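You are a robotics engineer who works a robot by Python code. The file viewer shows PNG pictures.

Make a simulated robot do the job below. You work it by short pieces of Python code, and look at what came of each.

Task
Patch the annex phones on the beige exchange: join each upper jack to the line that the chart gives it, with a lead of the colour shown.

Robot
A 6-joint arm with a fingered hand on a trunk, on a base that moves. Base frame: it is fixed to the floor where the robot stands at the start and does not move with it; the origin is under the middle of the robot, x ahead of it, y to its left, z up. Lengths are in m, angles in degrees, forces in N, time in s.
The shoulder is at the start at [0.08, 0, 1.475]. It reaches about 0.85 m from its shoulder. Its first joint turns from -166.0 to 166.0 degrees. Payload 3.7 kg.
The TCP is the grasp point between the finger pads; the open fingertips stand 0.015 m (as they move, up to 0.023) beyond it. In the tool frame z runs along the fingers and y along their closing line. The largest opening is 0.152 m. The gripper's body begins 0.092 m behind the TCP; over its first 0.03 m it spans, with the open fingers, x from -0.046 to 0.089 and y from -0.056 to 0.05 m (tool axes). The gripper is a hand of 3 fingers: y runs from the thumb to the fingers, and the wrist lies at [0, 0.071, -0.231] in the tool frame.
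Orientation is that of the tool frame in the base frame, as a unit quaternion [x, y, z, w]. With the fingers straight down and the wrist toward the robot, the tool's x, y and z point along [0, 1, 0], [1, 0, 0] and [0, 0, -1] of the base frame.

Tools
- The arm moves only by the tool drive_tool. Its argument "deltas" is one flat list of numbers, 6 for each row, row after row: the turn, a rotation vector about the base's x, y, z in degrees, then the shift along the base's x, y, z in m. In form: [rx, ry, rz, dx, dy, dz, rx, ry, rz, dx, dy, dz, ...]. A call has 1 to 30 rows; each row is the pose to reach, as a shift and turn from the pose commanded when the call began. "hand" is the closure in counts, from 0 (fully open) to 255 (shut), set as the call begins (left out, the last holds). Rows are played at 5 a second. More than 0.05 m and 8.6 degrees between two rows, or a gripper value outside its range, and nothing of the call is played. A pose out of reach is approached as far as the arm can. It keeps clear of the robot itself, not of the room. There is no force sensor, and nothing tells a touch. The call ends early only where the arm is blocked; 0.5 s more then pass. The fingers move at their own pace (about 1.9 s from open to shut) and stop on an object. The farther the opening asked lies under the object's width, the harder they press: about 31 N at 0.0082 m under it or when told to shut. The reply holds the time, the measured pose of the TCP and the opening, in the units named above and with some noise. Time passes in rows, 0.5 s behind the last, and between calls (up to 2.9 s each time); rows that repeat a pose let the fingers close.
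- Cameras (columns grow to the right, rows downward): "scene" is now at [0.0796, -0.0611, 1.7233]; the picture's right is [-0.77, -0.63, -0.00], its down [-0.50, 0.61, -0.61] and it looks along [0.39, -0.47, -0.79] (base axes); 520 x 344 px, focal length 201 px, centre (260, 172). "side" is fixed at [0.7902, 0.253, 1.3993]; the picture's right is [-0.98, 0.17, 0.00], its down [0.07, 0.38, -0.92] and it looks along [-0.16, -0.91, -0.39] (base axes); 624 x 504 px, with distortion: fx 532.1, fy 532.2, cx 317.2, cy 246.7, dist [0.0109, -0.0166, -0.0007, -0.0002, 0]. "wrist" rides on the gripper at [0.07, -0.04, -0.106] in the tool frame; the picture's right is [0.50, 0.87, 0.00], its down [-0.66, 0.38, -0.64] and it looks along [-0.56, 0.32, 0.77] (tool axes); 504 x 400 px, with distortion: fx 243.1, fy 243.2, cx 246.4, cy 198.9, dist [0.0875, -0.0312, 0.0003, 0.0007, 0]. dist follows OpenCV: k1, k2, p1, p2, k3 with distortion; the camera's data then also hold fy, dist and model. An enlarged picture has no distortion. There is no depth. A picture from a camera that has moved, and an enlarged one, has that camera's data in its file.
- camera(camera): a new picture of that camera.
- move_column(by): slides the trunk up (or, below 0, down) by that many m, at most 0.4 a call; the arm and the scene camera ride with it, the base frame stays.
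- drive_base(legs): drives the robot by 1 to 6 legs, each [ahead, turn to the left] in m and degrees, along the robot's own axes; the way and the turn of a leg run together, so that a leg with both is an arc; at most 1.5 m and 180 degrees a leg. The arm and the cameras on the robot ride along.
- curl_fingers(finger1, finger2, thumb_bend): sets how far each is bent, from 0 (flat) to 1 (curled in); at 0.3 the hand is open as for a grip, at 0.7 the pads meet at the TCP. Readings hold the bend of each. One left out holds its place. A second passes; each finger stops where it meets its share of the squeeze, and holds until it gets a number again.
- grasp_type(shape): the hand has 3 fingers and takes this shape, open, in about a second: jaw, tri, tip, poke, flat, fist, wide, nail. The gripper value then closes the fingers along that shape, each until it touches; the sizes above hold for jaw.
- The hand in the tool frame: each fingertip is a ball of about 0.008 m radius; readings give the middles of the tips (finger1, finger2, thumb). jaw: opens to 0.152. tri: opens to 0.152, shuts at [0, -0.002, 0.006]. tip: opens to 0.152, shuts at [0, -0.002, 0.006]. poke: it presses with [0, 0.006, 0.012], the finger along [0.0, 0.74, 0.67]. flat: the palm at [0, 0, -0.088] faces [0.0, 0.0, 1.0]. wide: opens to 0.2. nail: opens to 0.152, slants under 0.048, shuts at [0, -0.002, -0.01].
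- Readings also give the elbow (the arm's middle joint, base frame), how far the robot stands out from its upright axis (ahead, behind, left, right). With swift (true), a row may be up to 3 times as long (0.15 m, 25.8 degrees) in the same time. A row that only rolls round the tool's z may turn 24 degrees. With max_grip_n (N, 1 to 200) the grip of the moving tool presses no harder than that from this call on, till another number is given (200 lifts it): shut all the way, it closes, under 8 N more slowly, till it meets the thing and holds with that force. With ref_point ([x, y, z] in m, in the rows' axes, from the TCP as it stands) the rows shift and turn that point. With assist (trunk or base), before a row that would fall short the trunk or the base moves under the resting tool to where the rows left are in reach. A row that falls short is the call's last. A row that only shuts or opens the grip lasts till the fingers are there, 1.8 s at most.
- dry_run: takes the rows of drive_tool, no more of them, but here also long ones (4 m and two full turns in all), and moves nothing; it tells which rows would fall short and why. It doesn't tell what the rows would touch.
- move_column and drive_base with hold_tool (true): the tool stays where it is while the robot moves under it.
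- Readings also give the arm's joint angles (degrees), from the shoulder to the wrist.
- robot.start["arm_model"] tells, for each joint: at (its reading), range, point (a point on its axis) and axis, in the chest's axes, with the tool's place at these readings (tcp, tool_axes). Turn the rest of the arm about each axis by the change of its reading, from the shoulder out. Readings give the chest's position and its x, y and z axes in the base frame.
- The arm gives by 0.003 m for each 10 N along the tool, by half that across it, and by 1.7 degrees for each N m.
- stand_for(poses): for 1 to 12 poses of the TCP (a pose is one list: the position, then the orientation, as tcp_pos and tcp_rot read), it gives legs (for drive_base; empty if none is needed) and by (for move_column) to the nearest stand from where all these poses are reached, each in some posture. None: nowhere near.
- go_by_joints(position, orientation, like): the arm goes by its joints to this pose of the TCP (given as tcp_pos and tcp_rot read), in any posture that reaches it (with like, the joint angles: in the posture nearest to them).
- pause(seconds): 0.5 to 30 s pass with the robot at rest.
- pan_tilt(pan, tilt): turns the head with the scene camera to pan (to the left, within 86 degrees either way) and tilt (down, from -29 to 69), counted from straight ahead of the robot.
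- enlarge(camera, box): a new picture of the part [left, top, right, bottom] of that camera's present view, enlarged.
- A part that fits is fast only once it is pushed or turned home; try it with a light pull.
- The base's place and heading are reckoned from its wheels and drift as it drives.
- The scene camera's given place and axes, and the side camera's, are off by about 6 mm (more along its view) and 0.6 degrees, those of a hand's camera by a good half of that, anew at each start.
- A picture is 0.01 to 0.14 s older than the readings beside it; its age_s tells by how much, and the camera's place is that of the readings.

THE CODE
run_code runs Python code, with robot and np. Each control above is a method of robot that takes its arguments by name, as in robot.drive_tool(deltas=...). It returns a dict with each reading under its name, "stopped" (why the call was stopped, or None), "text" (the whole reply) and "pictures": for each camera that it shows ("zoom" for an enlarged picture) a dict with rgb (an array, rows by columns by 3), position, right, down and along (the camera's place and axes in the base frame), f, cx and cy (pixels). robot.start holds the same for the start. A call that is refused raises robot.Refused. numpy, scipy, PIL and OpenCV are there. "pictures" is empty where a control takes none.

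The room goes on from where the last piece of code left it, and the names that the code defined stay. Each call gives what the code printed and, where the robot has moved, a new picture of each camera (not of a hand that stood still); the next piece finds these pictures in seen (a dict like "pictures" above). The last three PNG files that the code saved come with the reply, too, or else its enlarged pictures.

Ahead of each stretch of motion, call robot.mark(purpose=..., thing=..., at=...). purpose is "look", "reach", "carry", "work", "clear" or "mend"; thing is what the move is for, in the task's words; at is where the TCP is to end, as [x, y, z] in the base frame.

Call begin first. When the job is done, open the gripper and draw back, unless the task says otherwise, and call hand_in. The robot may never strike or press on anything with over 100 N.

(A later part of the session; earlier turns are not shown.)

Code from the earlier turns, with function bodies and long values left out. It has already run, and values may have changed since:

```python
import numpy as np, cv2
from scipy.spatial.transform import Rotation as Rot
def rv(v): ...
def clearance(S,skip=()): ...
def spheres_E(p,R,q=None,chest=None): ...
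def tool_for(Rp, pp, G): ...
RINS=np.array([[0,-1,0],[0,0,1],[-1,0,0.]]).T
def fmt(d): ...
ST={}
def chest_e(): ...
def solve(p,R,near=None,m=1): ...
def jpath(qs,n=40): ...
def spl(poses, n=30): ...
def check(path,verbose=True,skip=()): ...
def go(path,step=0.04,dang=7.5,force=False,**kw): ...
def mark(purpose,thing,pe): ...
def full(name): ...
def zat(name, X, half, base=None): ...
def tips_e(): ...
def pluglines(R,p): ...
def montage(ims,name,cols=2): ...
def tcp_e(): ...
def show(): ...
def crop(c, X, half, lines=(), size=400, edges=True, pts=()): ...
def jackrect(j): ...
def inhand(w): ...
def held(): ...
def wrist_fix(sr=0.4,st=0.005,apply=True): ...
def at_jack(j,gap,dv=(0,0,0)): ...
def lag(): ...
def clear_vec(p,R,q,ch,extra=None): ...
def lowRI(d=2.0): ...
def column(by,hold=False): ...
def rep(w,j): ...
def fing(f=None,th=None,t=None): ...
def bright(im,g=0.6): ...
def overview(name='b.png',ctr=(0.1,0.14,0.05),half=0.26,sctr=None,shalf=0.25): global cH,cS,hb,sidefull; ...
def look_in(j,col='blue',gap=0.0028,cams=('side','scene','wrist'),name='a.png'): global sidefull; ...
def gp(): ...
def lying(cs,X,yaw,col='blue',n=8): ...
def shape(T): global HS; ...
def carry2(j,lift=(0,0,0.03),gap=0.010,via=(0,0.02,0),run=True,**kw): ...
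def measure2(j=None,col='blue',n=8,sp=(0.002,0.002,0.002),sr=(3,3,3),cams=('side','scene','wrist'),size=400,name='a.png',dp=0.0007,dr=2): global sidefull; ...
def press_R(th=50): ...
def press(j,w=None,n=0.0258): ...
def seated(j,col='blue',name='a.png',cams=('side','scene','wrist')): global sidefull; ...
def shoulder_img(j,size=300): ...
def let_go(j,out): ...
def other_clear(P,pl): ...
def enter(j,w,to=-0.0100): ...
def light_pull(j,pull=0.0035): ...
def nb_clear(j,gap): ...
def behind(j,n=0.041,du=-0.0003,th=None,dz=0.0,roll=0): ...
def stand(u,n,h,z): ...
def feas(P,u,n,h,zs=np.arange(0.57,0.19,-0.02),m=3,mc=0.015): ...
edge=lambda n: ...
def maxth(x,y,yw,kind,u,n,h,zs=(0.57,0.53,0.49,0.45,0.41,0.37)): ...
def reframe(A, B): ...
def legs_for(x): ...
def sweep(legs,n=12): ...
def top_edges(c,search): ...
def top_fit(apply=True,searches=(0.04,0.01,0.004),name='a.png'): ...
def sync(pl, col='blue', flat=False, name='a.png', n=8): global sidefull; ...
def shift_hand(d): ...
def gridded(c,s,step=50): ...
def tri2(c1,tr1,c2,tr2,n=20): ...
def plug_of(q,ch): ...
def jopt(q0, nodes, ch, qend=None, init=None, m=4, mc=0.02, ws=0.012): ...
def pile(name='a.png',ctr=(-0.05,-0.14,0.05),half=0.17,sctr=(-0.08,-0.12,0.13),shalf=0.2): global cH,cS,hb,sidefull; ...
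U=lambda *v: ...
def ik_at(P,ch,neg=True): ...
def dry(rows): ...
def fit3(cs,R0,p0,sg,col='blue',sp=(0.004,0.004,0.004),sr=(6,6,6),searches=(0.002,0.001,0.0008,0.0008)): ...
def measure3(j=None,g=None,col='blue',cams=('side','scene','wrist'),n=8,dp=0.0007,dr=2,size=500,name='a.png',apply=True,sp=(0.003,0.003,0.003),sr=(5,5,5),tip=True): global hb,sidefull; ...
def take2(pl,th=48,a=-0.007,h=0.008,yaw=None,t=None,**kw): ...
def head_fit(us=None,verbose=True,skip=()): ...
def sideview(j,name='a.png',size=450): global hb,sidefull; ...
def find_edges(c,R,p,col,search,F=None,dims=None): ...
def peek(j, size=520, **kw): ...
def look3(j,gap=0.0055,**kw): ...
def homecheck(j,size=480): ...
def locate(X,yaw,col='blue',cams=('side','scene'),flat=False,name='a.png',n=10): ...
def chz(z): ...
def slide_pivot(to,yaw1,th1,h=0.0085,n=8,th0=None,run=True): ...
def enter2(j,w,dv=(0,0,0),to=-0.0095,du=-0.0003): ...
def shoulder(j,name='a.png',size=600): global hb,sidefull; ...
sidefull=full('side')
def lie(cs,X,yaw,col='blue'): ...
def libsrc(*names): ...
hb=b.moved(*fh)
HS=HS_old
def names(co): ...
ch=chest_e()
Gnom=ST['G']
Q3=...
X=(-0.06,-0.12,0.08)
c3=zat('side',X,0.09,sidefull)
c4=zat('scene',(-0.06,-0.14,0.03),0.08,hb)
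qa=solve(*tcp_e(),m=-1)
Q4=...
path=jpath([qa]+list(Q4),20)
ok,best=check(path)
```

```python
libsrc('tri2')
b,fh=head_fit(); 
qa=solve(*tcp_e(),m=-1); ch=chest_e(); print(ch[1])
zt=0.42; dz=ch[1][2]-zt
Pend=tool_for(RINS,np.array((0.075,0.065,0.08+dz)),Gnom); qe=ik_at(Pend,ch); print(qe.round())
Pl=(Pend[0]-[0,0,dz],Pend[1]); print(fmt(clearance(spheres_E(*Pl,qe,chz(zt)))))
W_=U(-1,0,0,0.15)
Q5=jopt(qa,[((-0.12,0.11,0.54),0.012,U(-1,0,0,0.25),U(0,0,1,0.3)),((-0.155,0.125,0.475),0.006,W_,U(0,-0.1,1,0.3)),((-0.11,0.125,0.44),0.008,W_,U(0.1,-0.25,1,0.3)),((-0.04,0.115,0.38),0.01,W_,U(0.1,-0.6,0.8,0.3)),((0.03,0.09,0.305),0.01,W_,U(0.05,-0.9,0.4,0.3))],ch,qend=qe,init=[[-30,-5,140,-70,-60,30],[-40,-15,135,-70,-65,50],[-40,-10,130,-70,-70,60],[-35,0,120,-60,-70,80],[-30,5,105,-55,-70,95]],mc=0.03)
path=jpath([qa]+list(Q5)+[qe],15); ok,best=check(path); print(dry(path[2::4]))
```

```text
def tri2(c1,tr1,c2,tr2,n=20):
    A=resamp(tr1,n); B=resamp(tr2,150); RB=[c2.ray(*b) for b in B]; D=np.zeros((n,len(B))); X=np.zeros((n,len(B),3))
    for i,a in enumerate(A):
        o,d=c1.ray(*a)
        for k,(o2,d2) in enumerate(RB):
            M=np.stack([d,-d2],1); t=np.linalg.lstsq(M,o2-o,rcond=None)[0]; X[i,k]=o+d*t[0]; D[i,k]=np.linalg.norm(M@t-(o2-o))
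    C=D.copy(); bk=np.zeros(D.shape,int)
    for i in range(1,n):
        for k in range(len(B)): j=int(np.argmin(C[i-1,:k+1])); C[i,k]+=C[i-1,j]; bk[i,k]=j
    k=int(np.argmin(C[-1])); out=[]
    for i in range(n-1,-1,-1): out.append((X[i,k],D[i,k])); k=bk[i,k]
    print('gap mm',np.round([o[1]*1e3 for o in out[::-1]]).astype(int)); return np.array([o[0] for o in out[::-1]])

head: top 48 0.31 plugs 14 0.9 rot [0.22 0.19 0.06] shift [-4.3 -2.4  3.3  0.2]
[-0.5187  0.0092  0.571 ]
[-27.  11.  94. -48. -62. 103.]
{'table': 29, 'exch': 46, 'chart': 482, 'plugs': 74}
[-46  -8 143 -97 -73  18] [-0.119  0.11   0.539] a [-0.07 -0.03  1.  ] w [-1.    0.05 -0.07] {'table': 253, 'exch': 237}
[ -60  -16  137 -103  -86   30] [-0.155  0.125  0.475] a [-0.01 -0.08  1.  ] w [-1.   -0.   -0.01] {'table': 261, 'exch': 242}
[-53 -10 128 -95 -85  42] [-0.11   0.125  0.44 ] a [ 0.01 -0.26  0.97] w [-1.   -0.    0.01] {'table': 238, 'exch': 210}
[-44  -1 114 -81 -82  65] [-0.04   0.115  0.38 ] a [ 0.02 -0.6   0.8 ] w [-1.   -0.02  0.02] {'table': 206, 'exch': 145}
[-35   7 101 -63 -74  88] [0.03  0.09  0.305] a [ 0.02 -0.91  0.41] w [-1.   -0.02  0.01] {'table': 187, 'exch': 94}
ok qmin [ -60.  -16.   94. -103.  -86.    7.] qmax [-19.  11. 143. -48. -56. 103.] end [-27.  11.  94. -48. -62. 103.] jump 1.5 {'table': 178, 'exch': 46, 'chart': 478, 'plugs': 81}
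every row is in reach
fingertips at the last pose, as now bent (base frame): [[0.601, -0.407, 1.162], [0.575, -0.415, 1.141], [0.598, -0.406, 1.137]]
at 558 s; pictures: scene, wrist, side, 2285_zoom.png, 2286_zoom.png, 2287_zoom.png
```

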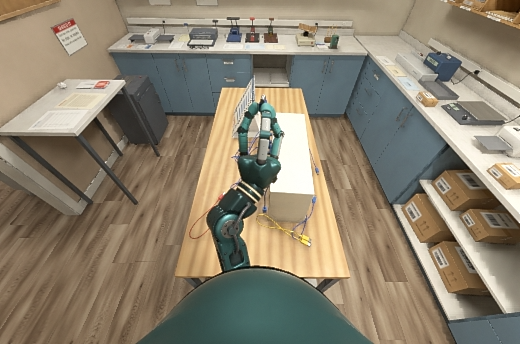

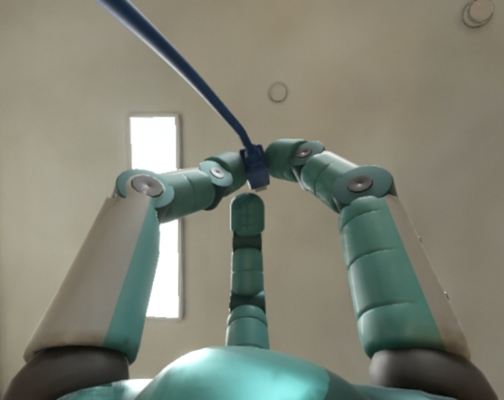

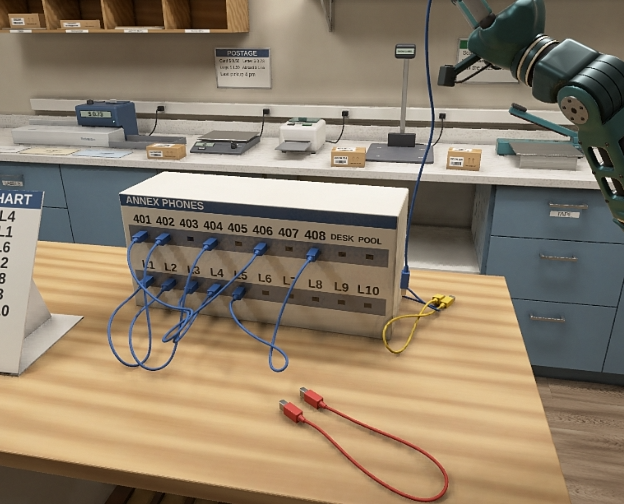

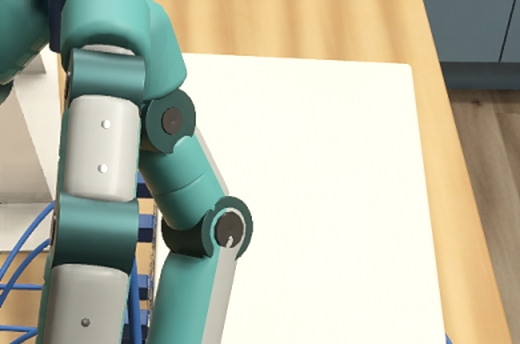

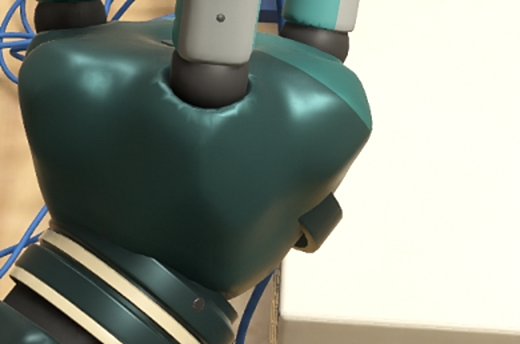

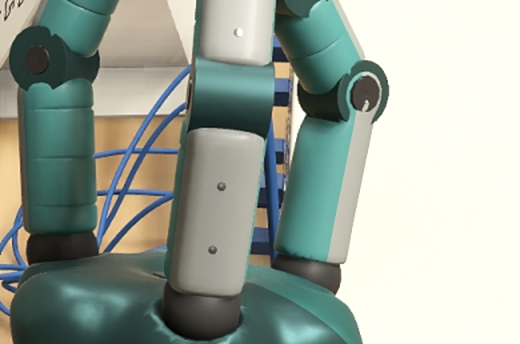

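```python
mark('carry',ST['what']+' to jack L6',at_jack('L6',-0.0127)[0])
go(path[:29],step=0.02,dang=6); show()
sidefull=full('side'); hb=full('scene')
X=(-0.13,0.125,0.04); c3=zat('side',X,0.07,sidefull); c4=zat('scene',X,0.07,hb)
montage([crop(c3,X,0.07,size=600,edges=False),crop(c4,X,0.07,size=600,edges=False)],'a.png')
```

```text
ok qmin [ -57.  -14.  140. -101.  -83.    7.] qmax [-19.   3. 143. -77. -56.  25.] end [ -57.  -14.  140. -101.  -83.   25.] jump 1.5 {'table': 220, 'exch': 220, 'chart': 634, 'plugs': 329}
t 560.6 cmd [-0.1569  0.1159  0.4886] read-cmd mm [0.9 0.4 0.6] 0.4 q [ -56.7  -14.4  140.  -101.7  -82.6   25.6] bend [0.63, 0.64, 0.69] tips [[0.0167, 0.0098, 0.0093], [-0.0173, 0.0097, 0.0057], [0.0002, -0.0074, 0.0049]]
at 561 s; pictures: scene, wrist, side, a.png
```

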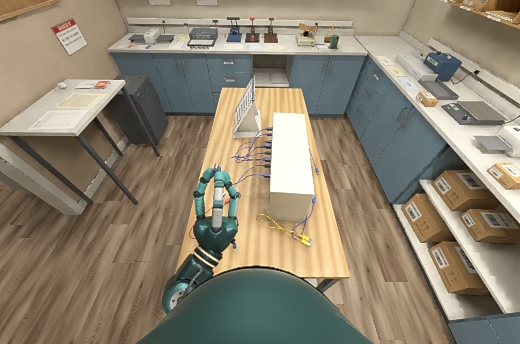

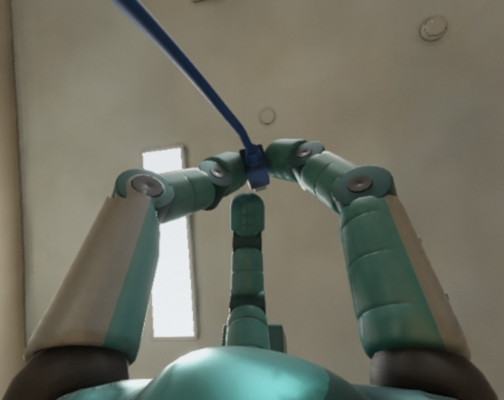

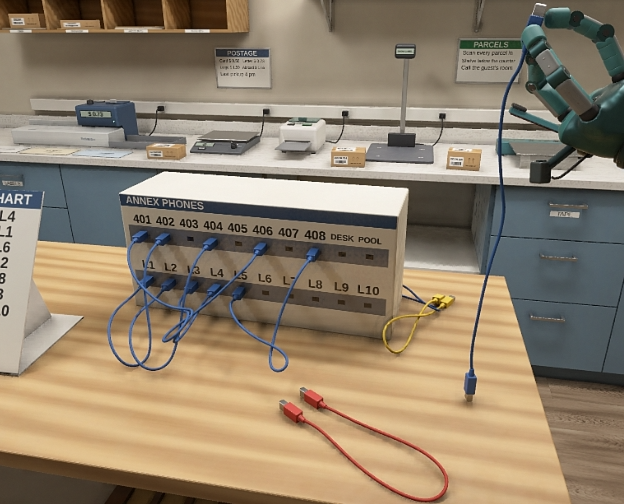

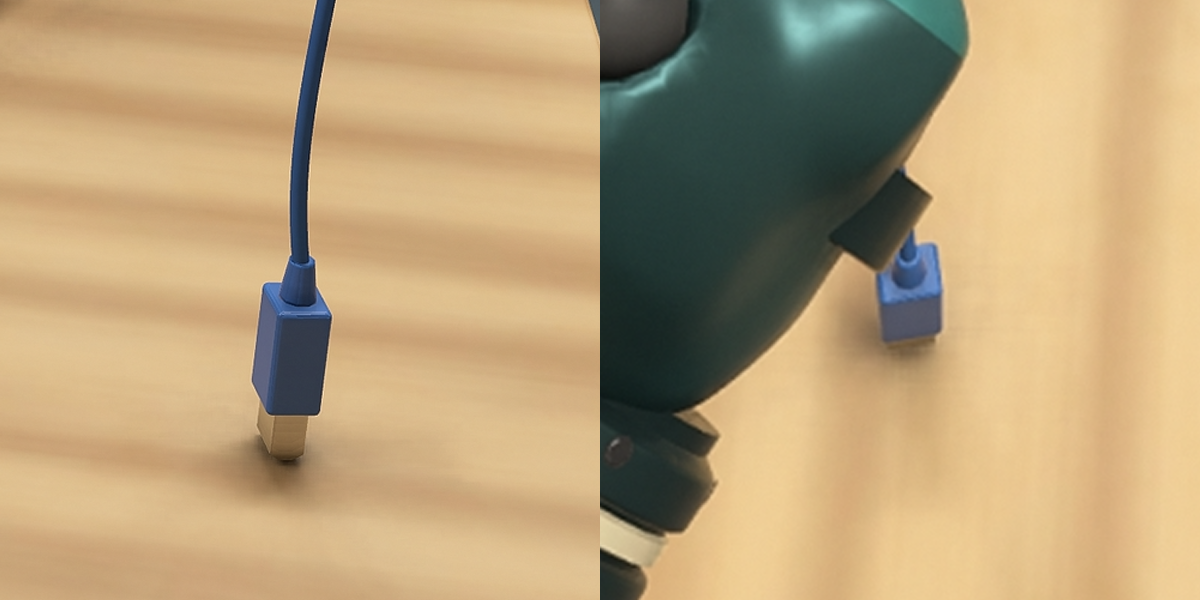

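```python
go(path[29:],step=0.025,dang=7); show()
overview(ctr=(0.03,0.12,0.05),half=0.22)
```

```text
ok qmin [ -60.  -16.   94. -102.  -86.   26.] qmax [-27.  11. 140. -48. -62. 103.] end [-27.  11.  94. -48. -62. 103.] jump 1.5 {'table': 178, 'exch': 46, 'chart': 478, 'plugs': 81}
t 564.8 cmd [0.0643 0.0724 0.2255] read-cmd mm [0.3 0.7 0.4] 0.6 q [-27.7  10.9  92.7 -49.1 -62.3 104.5] bend [0.63, 0.64, 0.69] tips [[0.0162, 0.0099, 0.0094], [-0.0173, 0.0097, 0.0057], [0.0002, -0.0074, 0.0049]]
head: top 70 0.31 plugs 228 0.76 rot [-0.24 -0.12  0.11] shift [-4.6  1.  -4.2  0.1]
at 565 s; pictures: scene, wrist, side, b.png
```

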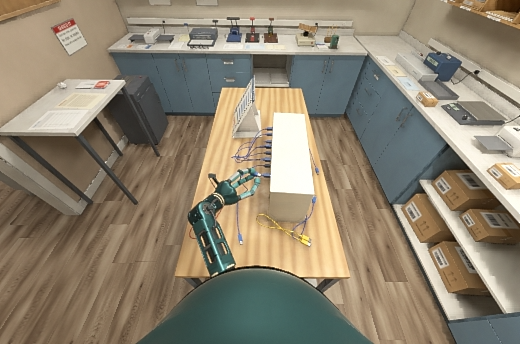

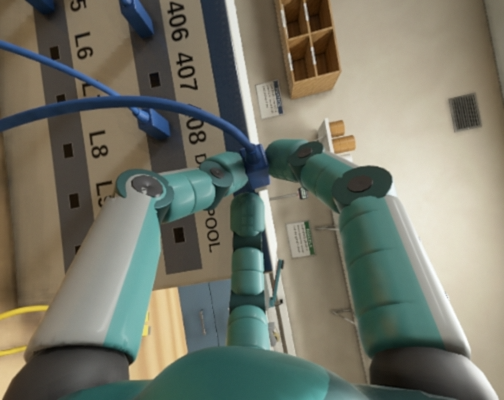

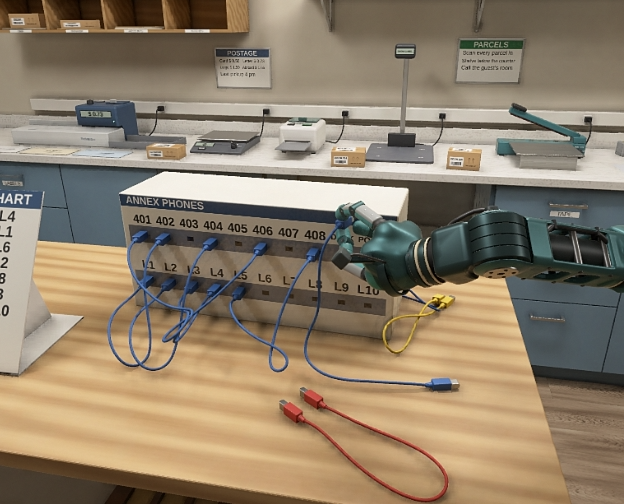

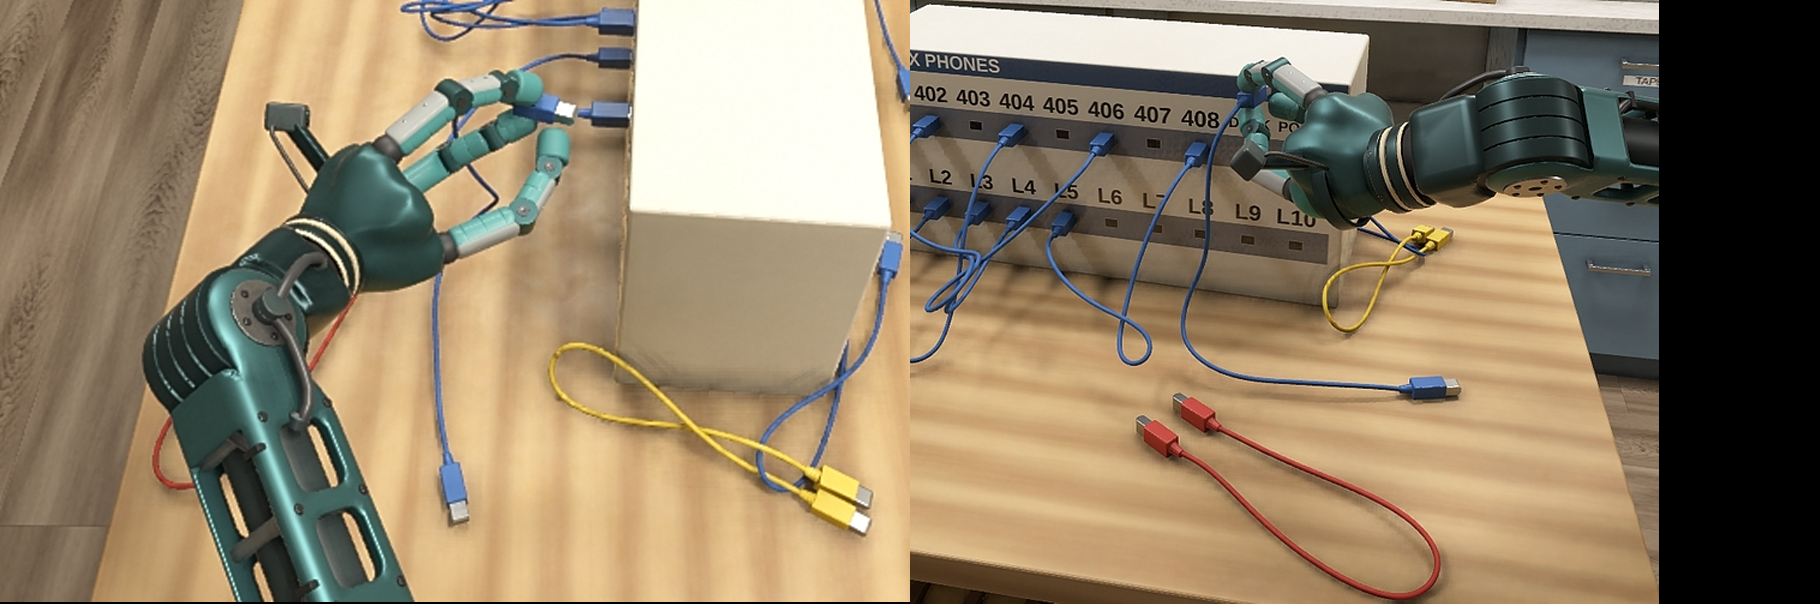

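```python
column(-0.148); show()
overview(ctr=(0.05,0.12,0.05),half=0.2)
```

```text
t 567.6 cmd [0.0643 0.0724 0.0775] read-cmd mm [-0.9  0.5  1. ] 0.6 q [-27.7  10.9  92.8 -48.8 -62.3 104.7] bend [0.63, 0.64, 0.69] tips [[0.0162, 0.0099, 0.0094], [-0.0173, 0.0097, 0.0057], [0.0002, -0.0074, 0.0049]]
head: top 74 0.65 plugs 254 0.68 rot [-0.25 -0.19  0.19] shift [-3.5 -1.  -4.7  0. ]
at 568 s; pictures: scene, wrist, side, b.png
```

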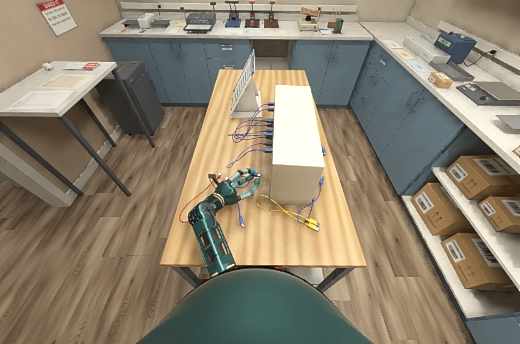

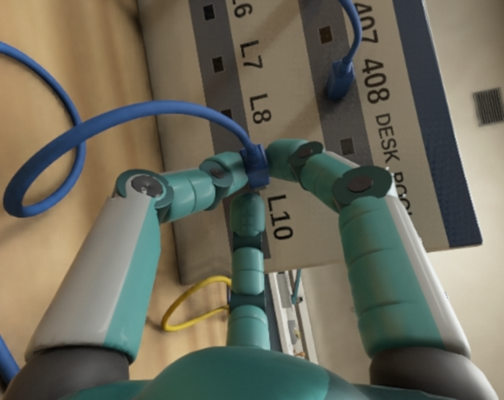

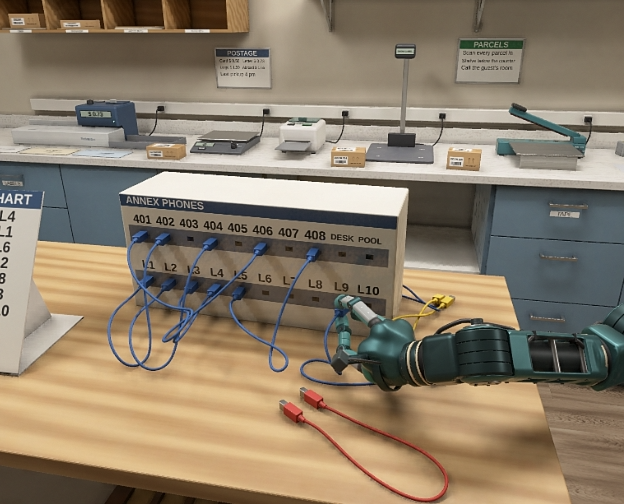

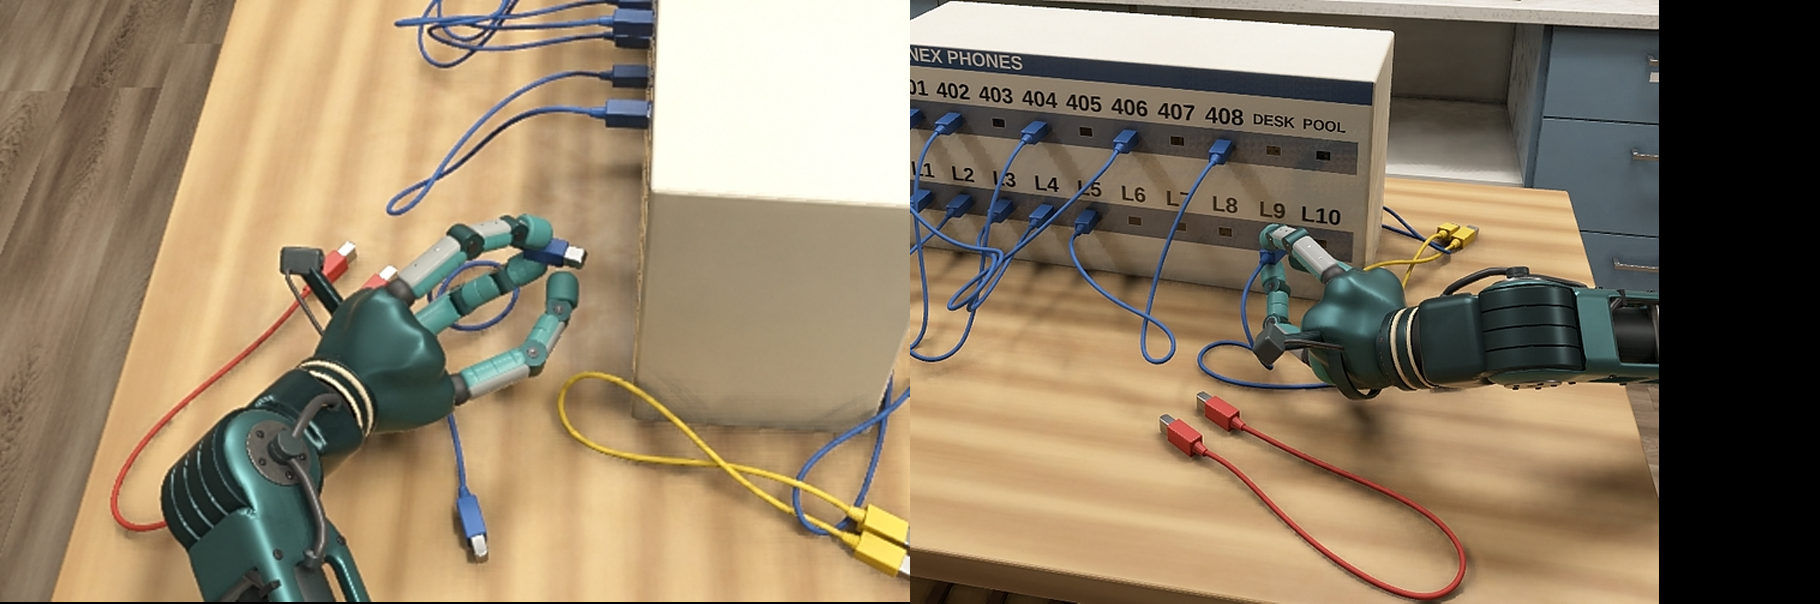

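```python
wrist_fix(sr=0.25,st=0.004)
g=held(); pc=tips_e()[[0,2]].mean(0); Rg=g[0]@rv(np.radians([-6,-17,0]))
w=measure3(None,(Rg,pc+Rg@[0.0055,0,-0.002]),sp=(0.002,0.002,0.002),sr=(6,6,6),dr=4,n=12,size=600)
print('rel',Rot.from_matrix(g[0].T@w[0]).as_rotvec(degrees=True).round(1),'tips in plug',((tips_e()-w[1])@w[0]*1e3).round(1).tolist())
```

```text
face: n 10 inl 10 med 0.3 rot [ 0.18 -0.29 -0.21] shift mm [-1.17 -1.43  0.48]
score 79.9 n [18, 52, 27] med 0.49 offsets [[-0.0, -0.0, -0.0], [-0.0, 0.5, 0.0], [0.3, -0.8, 0.2]]
   pinch in plug [[-5.9, 12.5, 2.3], [-6.6, -11.5, 2.7]]
rel [ -6.9 -11.8  -3.9] tips in plug [[-5.9, 12.5, 2.3], [14.1, -11.1, 15.7], [-6.6, -11.5, 2.7]]
at 568 s; pictures: a.png
```

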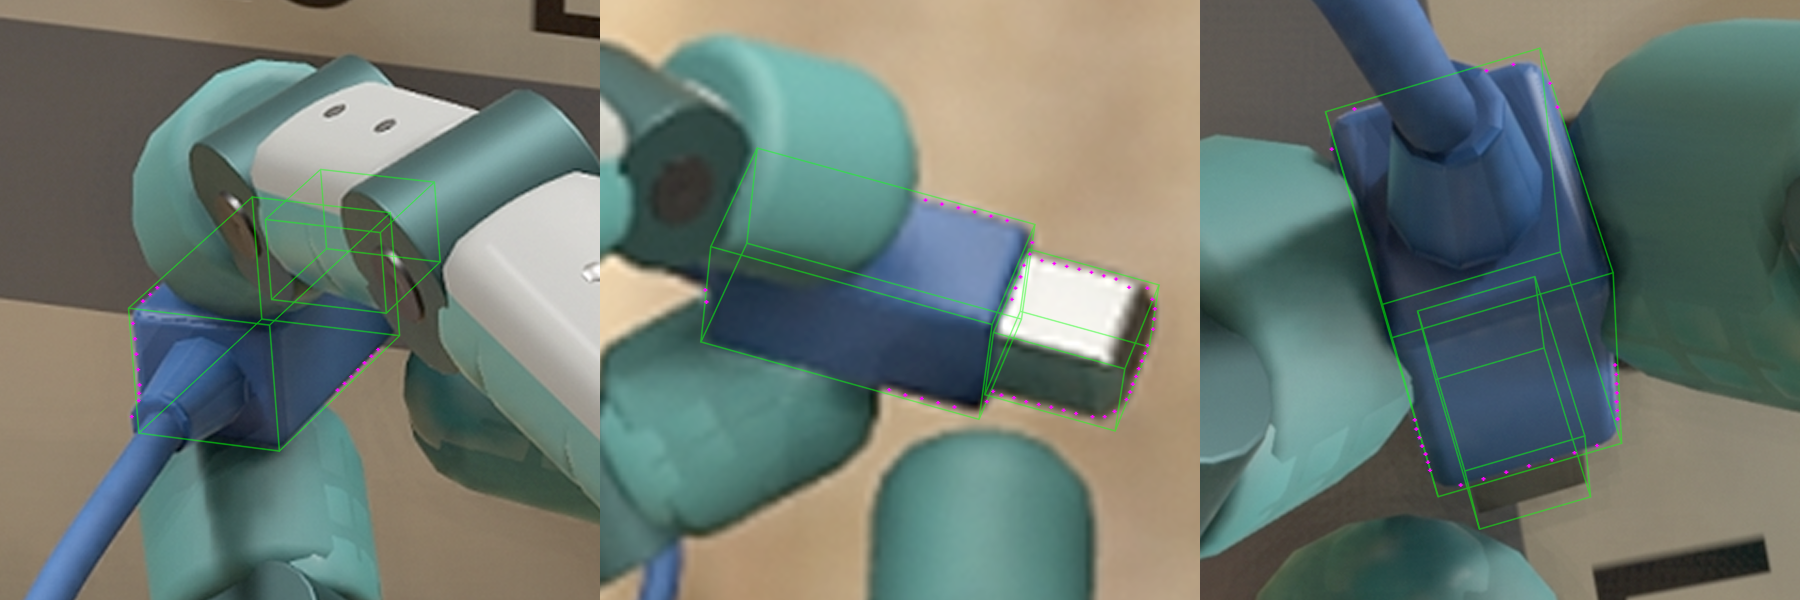

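```python
mark('mend','straighten the plug of the '+ST['what']+' in the fingers',tcp_e()[0])
fing(t=0.675); print(ST['r']['bend'],ST['r']['fingertips'])
Rg=g[0]@rv(np.radians([-6,-3,-3])); pc=tips_e()[[0,2]].mean(0)
w=measure3(None,(Rg,pc+Rg@[0.006,0,-0.002]),sp=(0.002,0.002,0.002),sr=(6,6,6),dr=4,n=12,size=600)
print('rel',Rot.from_matrix(g[0].T@w[0]).as_rotvec(degrees=True).round(1),'tips in plug',((tips_e()-w[1])@w[0]*1e3).round(1).tolist())
```

```text
[0.63, 0.67, 0.7] [[0.0175, 0.0098, 0.0089], [-0.0115, 0.0069, 0.0057], [0.0, -0.0087, 0.0064]]
score 71.9 n [18, 55, 22] med 0.89 offsets [[-0.0, -0.1, 0.1], [0.0, 0.6, -0.0], [0.1, -0.5, -0.7]]
   pinch in plug [[-6.4, 12.7, 2.2], [-6.3, -12.8, 0.6]]
rel [-7.5 -5.8 -2.7] tips in plug [[-6.4, 12.7, 2.2], [7.8, -10.2, 13.8], [-6.3, -12.8, 0.6]]
at 569 s; pictures: scene, wrist, side, a.png
```

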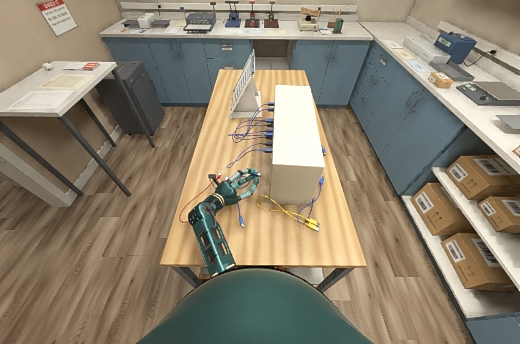

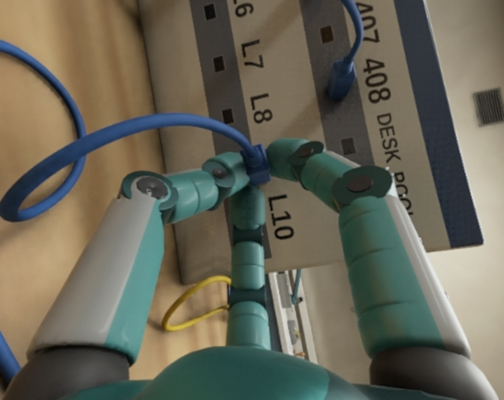

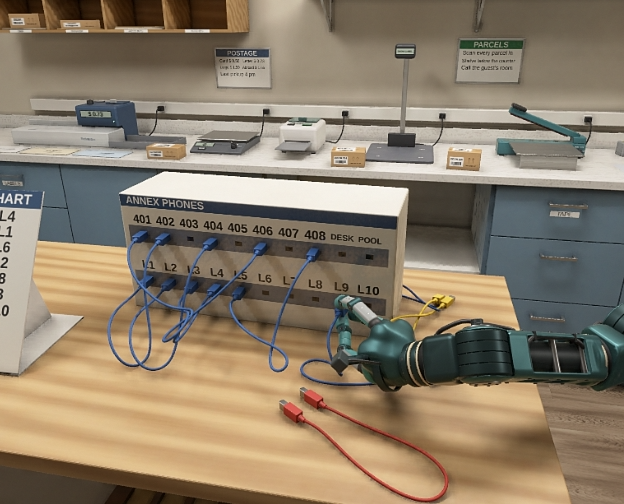

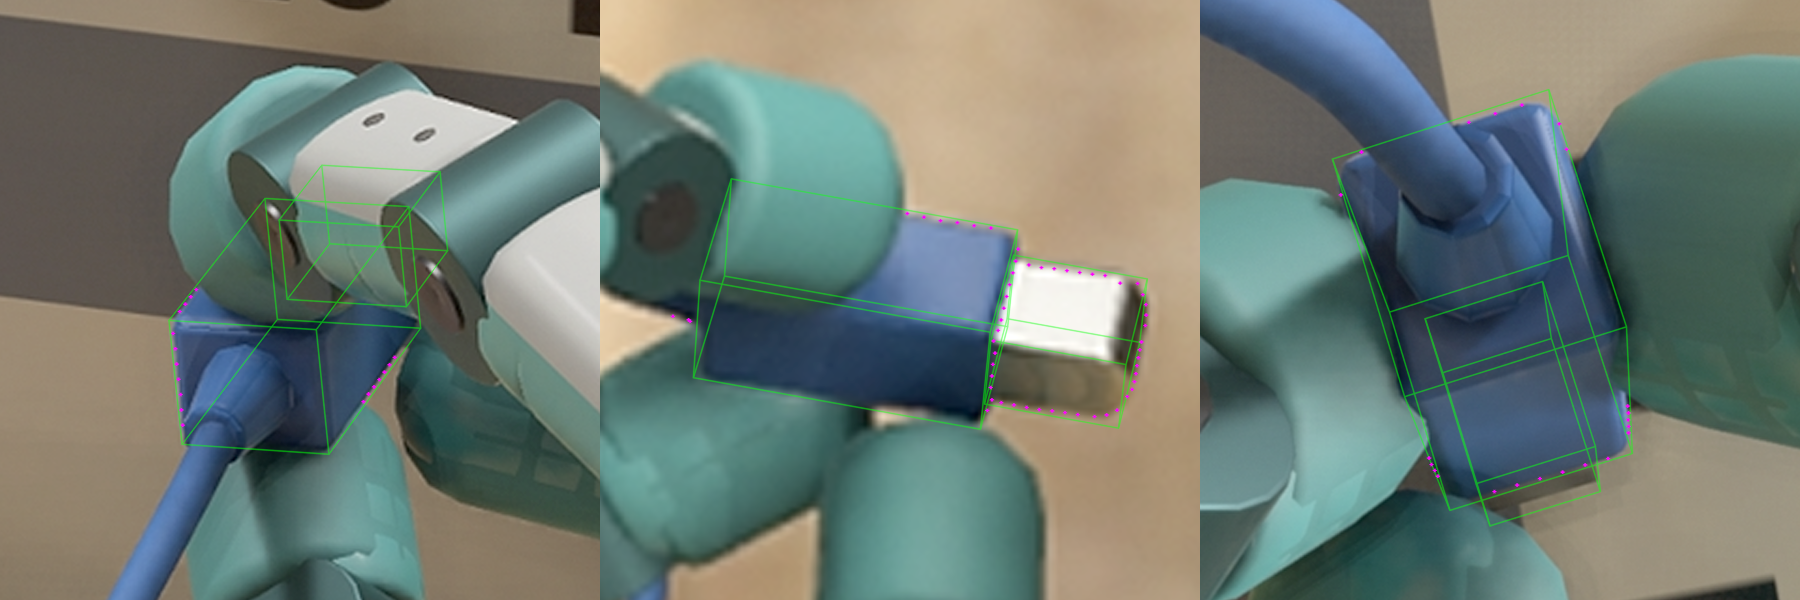

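```python
inhand(w); ST['RI']=lowRI(0.5); ch=chest_e()
for gap,dv in ((0.02,(-0.08,0,0.008)),(0.012,(-0.03,0,0.003)),(0.005,(0,0,0)),(-0.008,(0,0,0))):
    P=at_jack('L6',gap,dv); q=ik_at(P,ch); print(gap,None if q is None else q.round(),fmt(clearance(spheres_E(*P,q,ch))), (clear_vec(*P,q,ch)*1e3).round())
```

```text
0.02 [-19.  16.  75. -55. -39. 110.] {'table': 7, 'exch': 27, 'chart': 411, 'plugs': 50} [  7.  27. 411.  50.   0.]
0.012 [-15.  25.  60. -60. -33. 116.] {'table': 2, 'exch': 19, 'chart': 362, 'plugs': 56} [  2.  19. 362.  56. -13.]
0.005 [-13.  32.  47. -68. -28. 125.] {'table': -1, 'exch': 12, 'chart': 332, 'plugs': 31} [ -1.  12. 332.  31.  -2.]
-0.008 [-11.  31.  49. -66. -27. 122.] {'table': -1, 'exch': -1, 'chart': 333, 'plugs': 31} [ -1.  -1. 333.  31.  -5.]
at 569 s; pictures: none, as the robot has not moved
```

```python
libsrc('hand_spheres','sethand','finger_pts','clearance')
for roll_,pit in ((0,0.5),(2,1.5),(3,2),(-2,1.5)):
    ST['RI']=rv([0,np.radians(roll_),0])@lowRI(pit); P=at_jack('L6',0.0); q=ik_at(P,ch); S=spheres_E(*P,q,ch); k=np.argsort(S[:,2]-S[:,3])[:3]
    print(roll_,pit,[(int(i),(S[i]*1e3).round().tolist()) for i in k],len(HS))
```

```text
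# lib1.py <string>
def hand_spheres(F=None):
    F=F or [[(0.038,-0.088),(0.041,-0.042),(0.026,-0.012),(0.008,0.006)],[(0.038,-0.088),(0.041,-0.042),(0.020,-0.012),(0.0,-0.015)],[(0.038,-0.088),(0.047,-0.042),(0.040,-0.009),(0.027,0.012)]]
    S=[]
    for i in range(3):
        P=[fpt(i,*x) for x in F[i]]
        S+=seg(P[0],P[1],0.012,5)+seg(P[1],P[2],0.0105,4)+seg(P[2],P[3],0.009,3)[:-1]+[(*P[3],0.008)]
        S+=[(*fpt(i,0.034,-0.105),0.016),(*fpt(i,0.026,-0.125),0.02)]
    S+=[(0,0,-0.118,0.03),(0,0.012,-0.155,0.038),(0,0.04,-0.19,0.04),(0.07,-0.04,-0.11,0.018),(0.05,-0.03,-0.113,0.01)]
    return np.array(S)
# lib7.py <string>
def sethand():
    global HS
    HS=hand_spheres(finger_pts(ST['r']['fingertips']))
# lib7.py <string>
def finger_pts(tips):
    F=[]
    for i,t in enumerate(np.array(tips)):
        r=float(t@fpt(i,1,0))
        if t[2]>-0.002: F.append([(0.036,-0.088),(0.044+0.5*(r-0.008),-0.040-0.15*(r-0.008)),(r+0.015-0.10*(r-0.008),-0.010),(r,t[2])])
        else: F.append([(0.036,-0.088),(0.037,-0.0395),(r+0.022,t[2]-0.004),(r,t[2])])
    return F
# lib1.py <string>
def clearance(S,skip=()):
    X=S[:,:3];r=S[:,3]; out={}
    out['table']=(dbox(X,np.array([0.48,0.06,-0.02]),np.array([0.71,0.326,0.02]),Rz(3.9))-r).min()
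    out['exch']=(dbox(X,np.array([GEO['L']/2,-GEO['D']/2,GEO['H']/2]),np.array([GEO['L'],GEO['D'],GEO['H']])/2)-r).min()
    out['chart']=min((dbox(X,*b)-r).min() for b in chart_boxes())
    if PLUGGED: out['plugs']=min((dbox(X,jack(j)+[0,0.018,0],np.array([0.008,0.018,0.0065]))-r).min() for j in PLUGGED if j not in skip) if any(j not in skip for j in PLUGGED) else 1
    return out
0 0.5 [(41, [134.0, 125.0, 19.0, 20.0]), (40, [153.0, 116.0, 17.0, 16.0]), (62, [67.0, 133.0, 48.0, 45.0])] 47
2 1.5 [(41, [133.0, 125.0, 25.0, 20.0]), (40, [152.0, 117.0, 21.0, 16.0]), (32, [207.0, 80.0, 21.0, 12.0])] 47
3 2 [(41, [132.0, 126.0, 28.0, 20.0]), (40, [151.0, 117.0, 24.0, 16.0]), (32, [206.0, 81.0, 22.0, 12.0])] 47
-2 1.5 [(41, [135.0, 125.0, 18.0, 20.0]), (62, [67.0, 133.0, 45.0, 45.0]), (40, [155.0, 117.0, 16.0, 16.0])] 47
at 569 s; pictures: none, as the robot has not moved
```

```python
ST['RI']=rv([0,np.radians(2),0])@lowRI(1.5)
path=spl([at_jack('L6',0.02,(-0.08,0,0.009)),at_jack('L6',0.011,(-0.025,0,0.003)),at_jack('L6',0.005)],15)
mark('carry',ST['what']+' to jack L6',at_jack('L6',-0.0127)[0])
go(path,step=0.02,dang=5); lag()
wrist_fix(sr=0.2,st=0.003); w=measure3('L6',dr=1.5,dp=0.0006,sp=(0.002,0.002,0.002),sr=(4,4,4),size=600)
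```

```text
ok qmin [-27.  11.  51. -59. -61. 104.] qmax [-13.  31.  93. -49. -30. 116.] end [-13.  31.  51. -59. -30. 116.] jump 1.5 {'table': 5, 'exch': 12, 'chart': 333, 'plugs': 31}
lag mm [1.  2.1 1. ] rot [-0.2  0.2  0.1] tips [[0.0175, 0.0098, 0.0089], [-0.0115, 0.0069, 0.0057], [0.0002, -0.0073, 0.0064]]
face: n 9 inl 9 med 0.46 rot [-0.01  0.12 -0.13] shift mm [-0.49  2.37  0.78]
score 32.8 n [16, 9, 17] med 0.46 offsets [[-0.1, -0.0, -0.1], [0.9, 0.2, 0.9], [-0.8, 0.0, -1.3]]
   tip-jack [-1.16  3.34 -0.09] angles [-1.7 -2.   0.1]
   pinch in plug [[-10.2, 12.1, 4.2], [-9.6, -12.3, 2.7]]
at 571 s; pictures: scene, wrist, side, a.png
```

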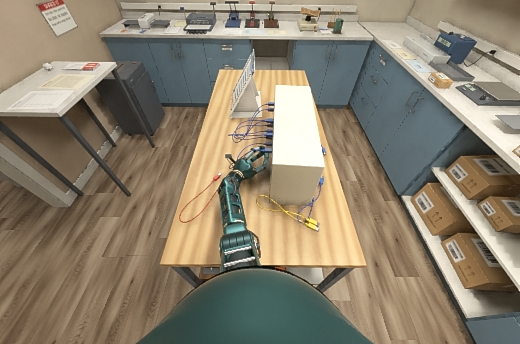

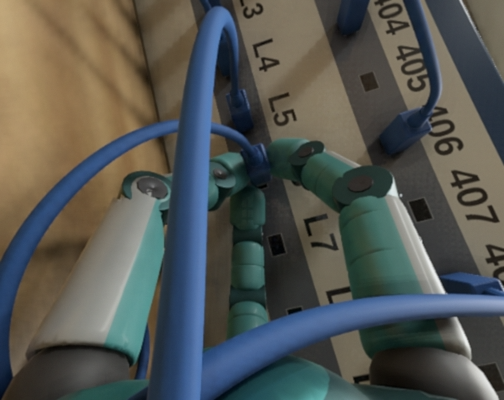

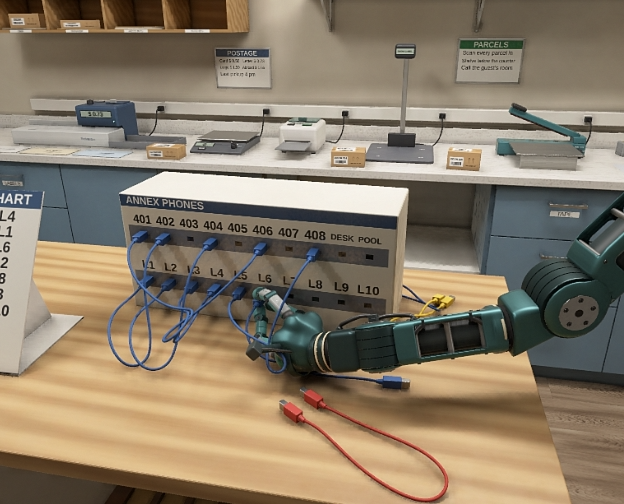

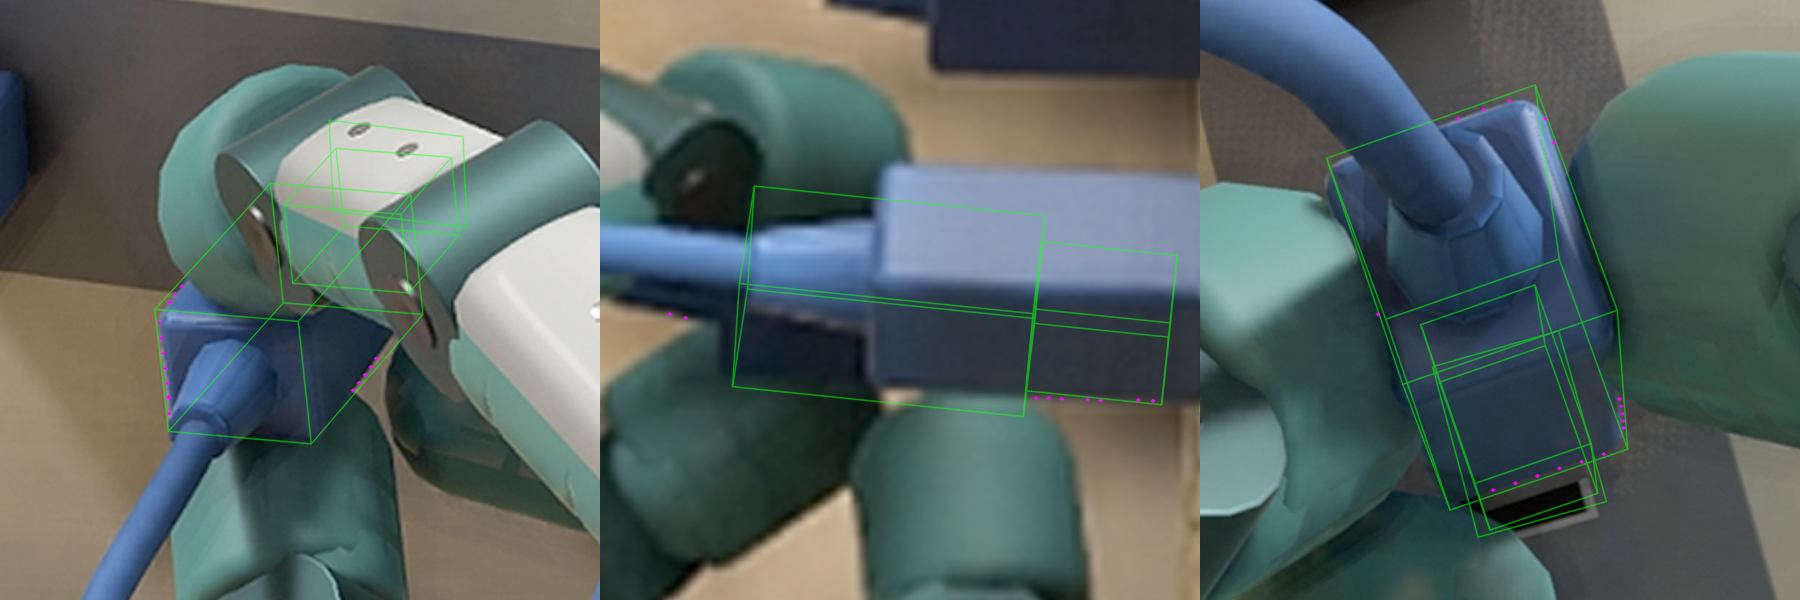

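```python
wrist_fix(sr=0.2,st=0.003); g=held(); rep(g,'L6')
w=measure3('L6',cams=('side','wrist'),dr=0.7,dp=0.0004,sp=(0.001,0.001,0.001),sr=(1.5,1.5,1.5),size=800,apply=False)
print('rel',Rot.from_matrix(g[0].T@w[0]).as_rotvec(degrees=True).round(1),((w[1]-g[1])*1e3).round(2))
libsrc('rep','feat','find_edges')
```

```text
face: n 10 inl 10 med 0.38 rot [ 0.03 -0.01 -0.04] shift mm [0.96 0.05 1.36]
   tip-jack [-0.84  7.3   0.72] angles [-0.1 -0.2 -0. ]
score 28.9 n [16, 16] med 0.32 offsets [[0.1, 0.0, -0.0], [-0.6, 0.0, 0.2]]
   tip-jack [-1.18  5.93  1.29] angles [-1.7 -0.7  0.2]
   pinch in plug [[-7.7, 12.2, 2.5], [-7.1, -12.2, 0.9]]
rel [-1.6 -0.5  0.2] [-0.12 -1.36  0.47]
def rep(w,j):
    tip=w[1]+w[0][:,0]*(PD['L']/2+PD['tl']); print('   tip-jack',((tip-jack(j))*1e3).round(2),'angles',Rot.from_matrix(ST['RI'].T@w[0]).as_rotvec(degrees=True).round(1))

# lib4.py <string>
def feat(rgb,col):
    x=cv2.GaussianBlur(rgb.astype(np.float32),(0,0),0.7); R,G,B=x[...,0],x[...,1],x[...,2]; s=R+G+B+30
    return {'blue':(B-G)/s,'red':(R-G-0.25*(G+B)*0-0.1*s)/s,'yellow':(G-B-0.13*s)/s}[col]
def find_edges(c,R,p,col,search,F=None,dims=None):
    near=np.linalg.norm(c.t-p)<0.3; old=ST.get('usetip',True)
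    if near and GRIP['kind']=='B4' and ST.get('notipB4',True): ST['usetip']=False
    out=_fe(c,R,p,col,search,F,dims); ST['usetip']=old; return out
at 571 s; pictures: a.png
```

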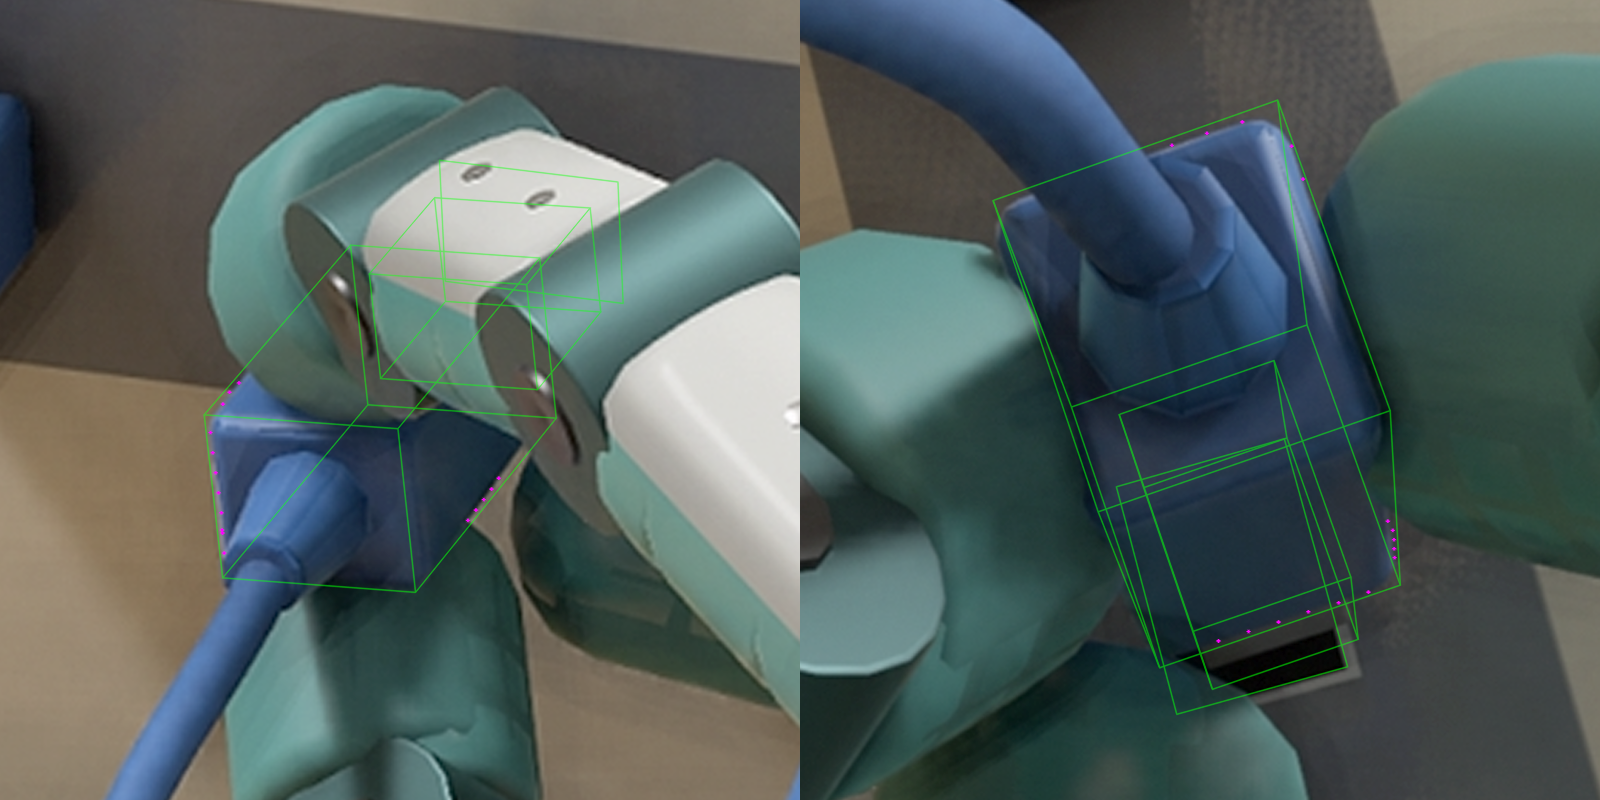

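```python
X=w[1]+w[0][:,0]*0.02+w[0][:,2]*0.005
cw=zat('wrist',X,0.014)
im1=bright(crop(cw,X,0.014,size=900,edges=False),0.5); im2=bright(crop(cw,X,0.014,pluglines(*w)+jackrect('L6'),size=900,edges=False),0.5)
montage([im1,im2],'a.png')
print((cw.t-w[1])@w[0])
```

```text
[-0.1332 -0.0046  0.0443]
at 571 s; pictures: a.png
```

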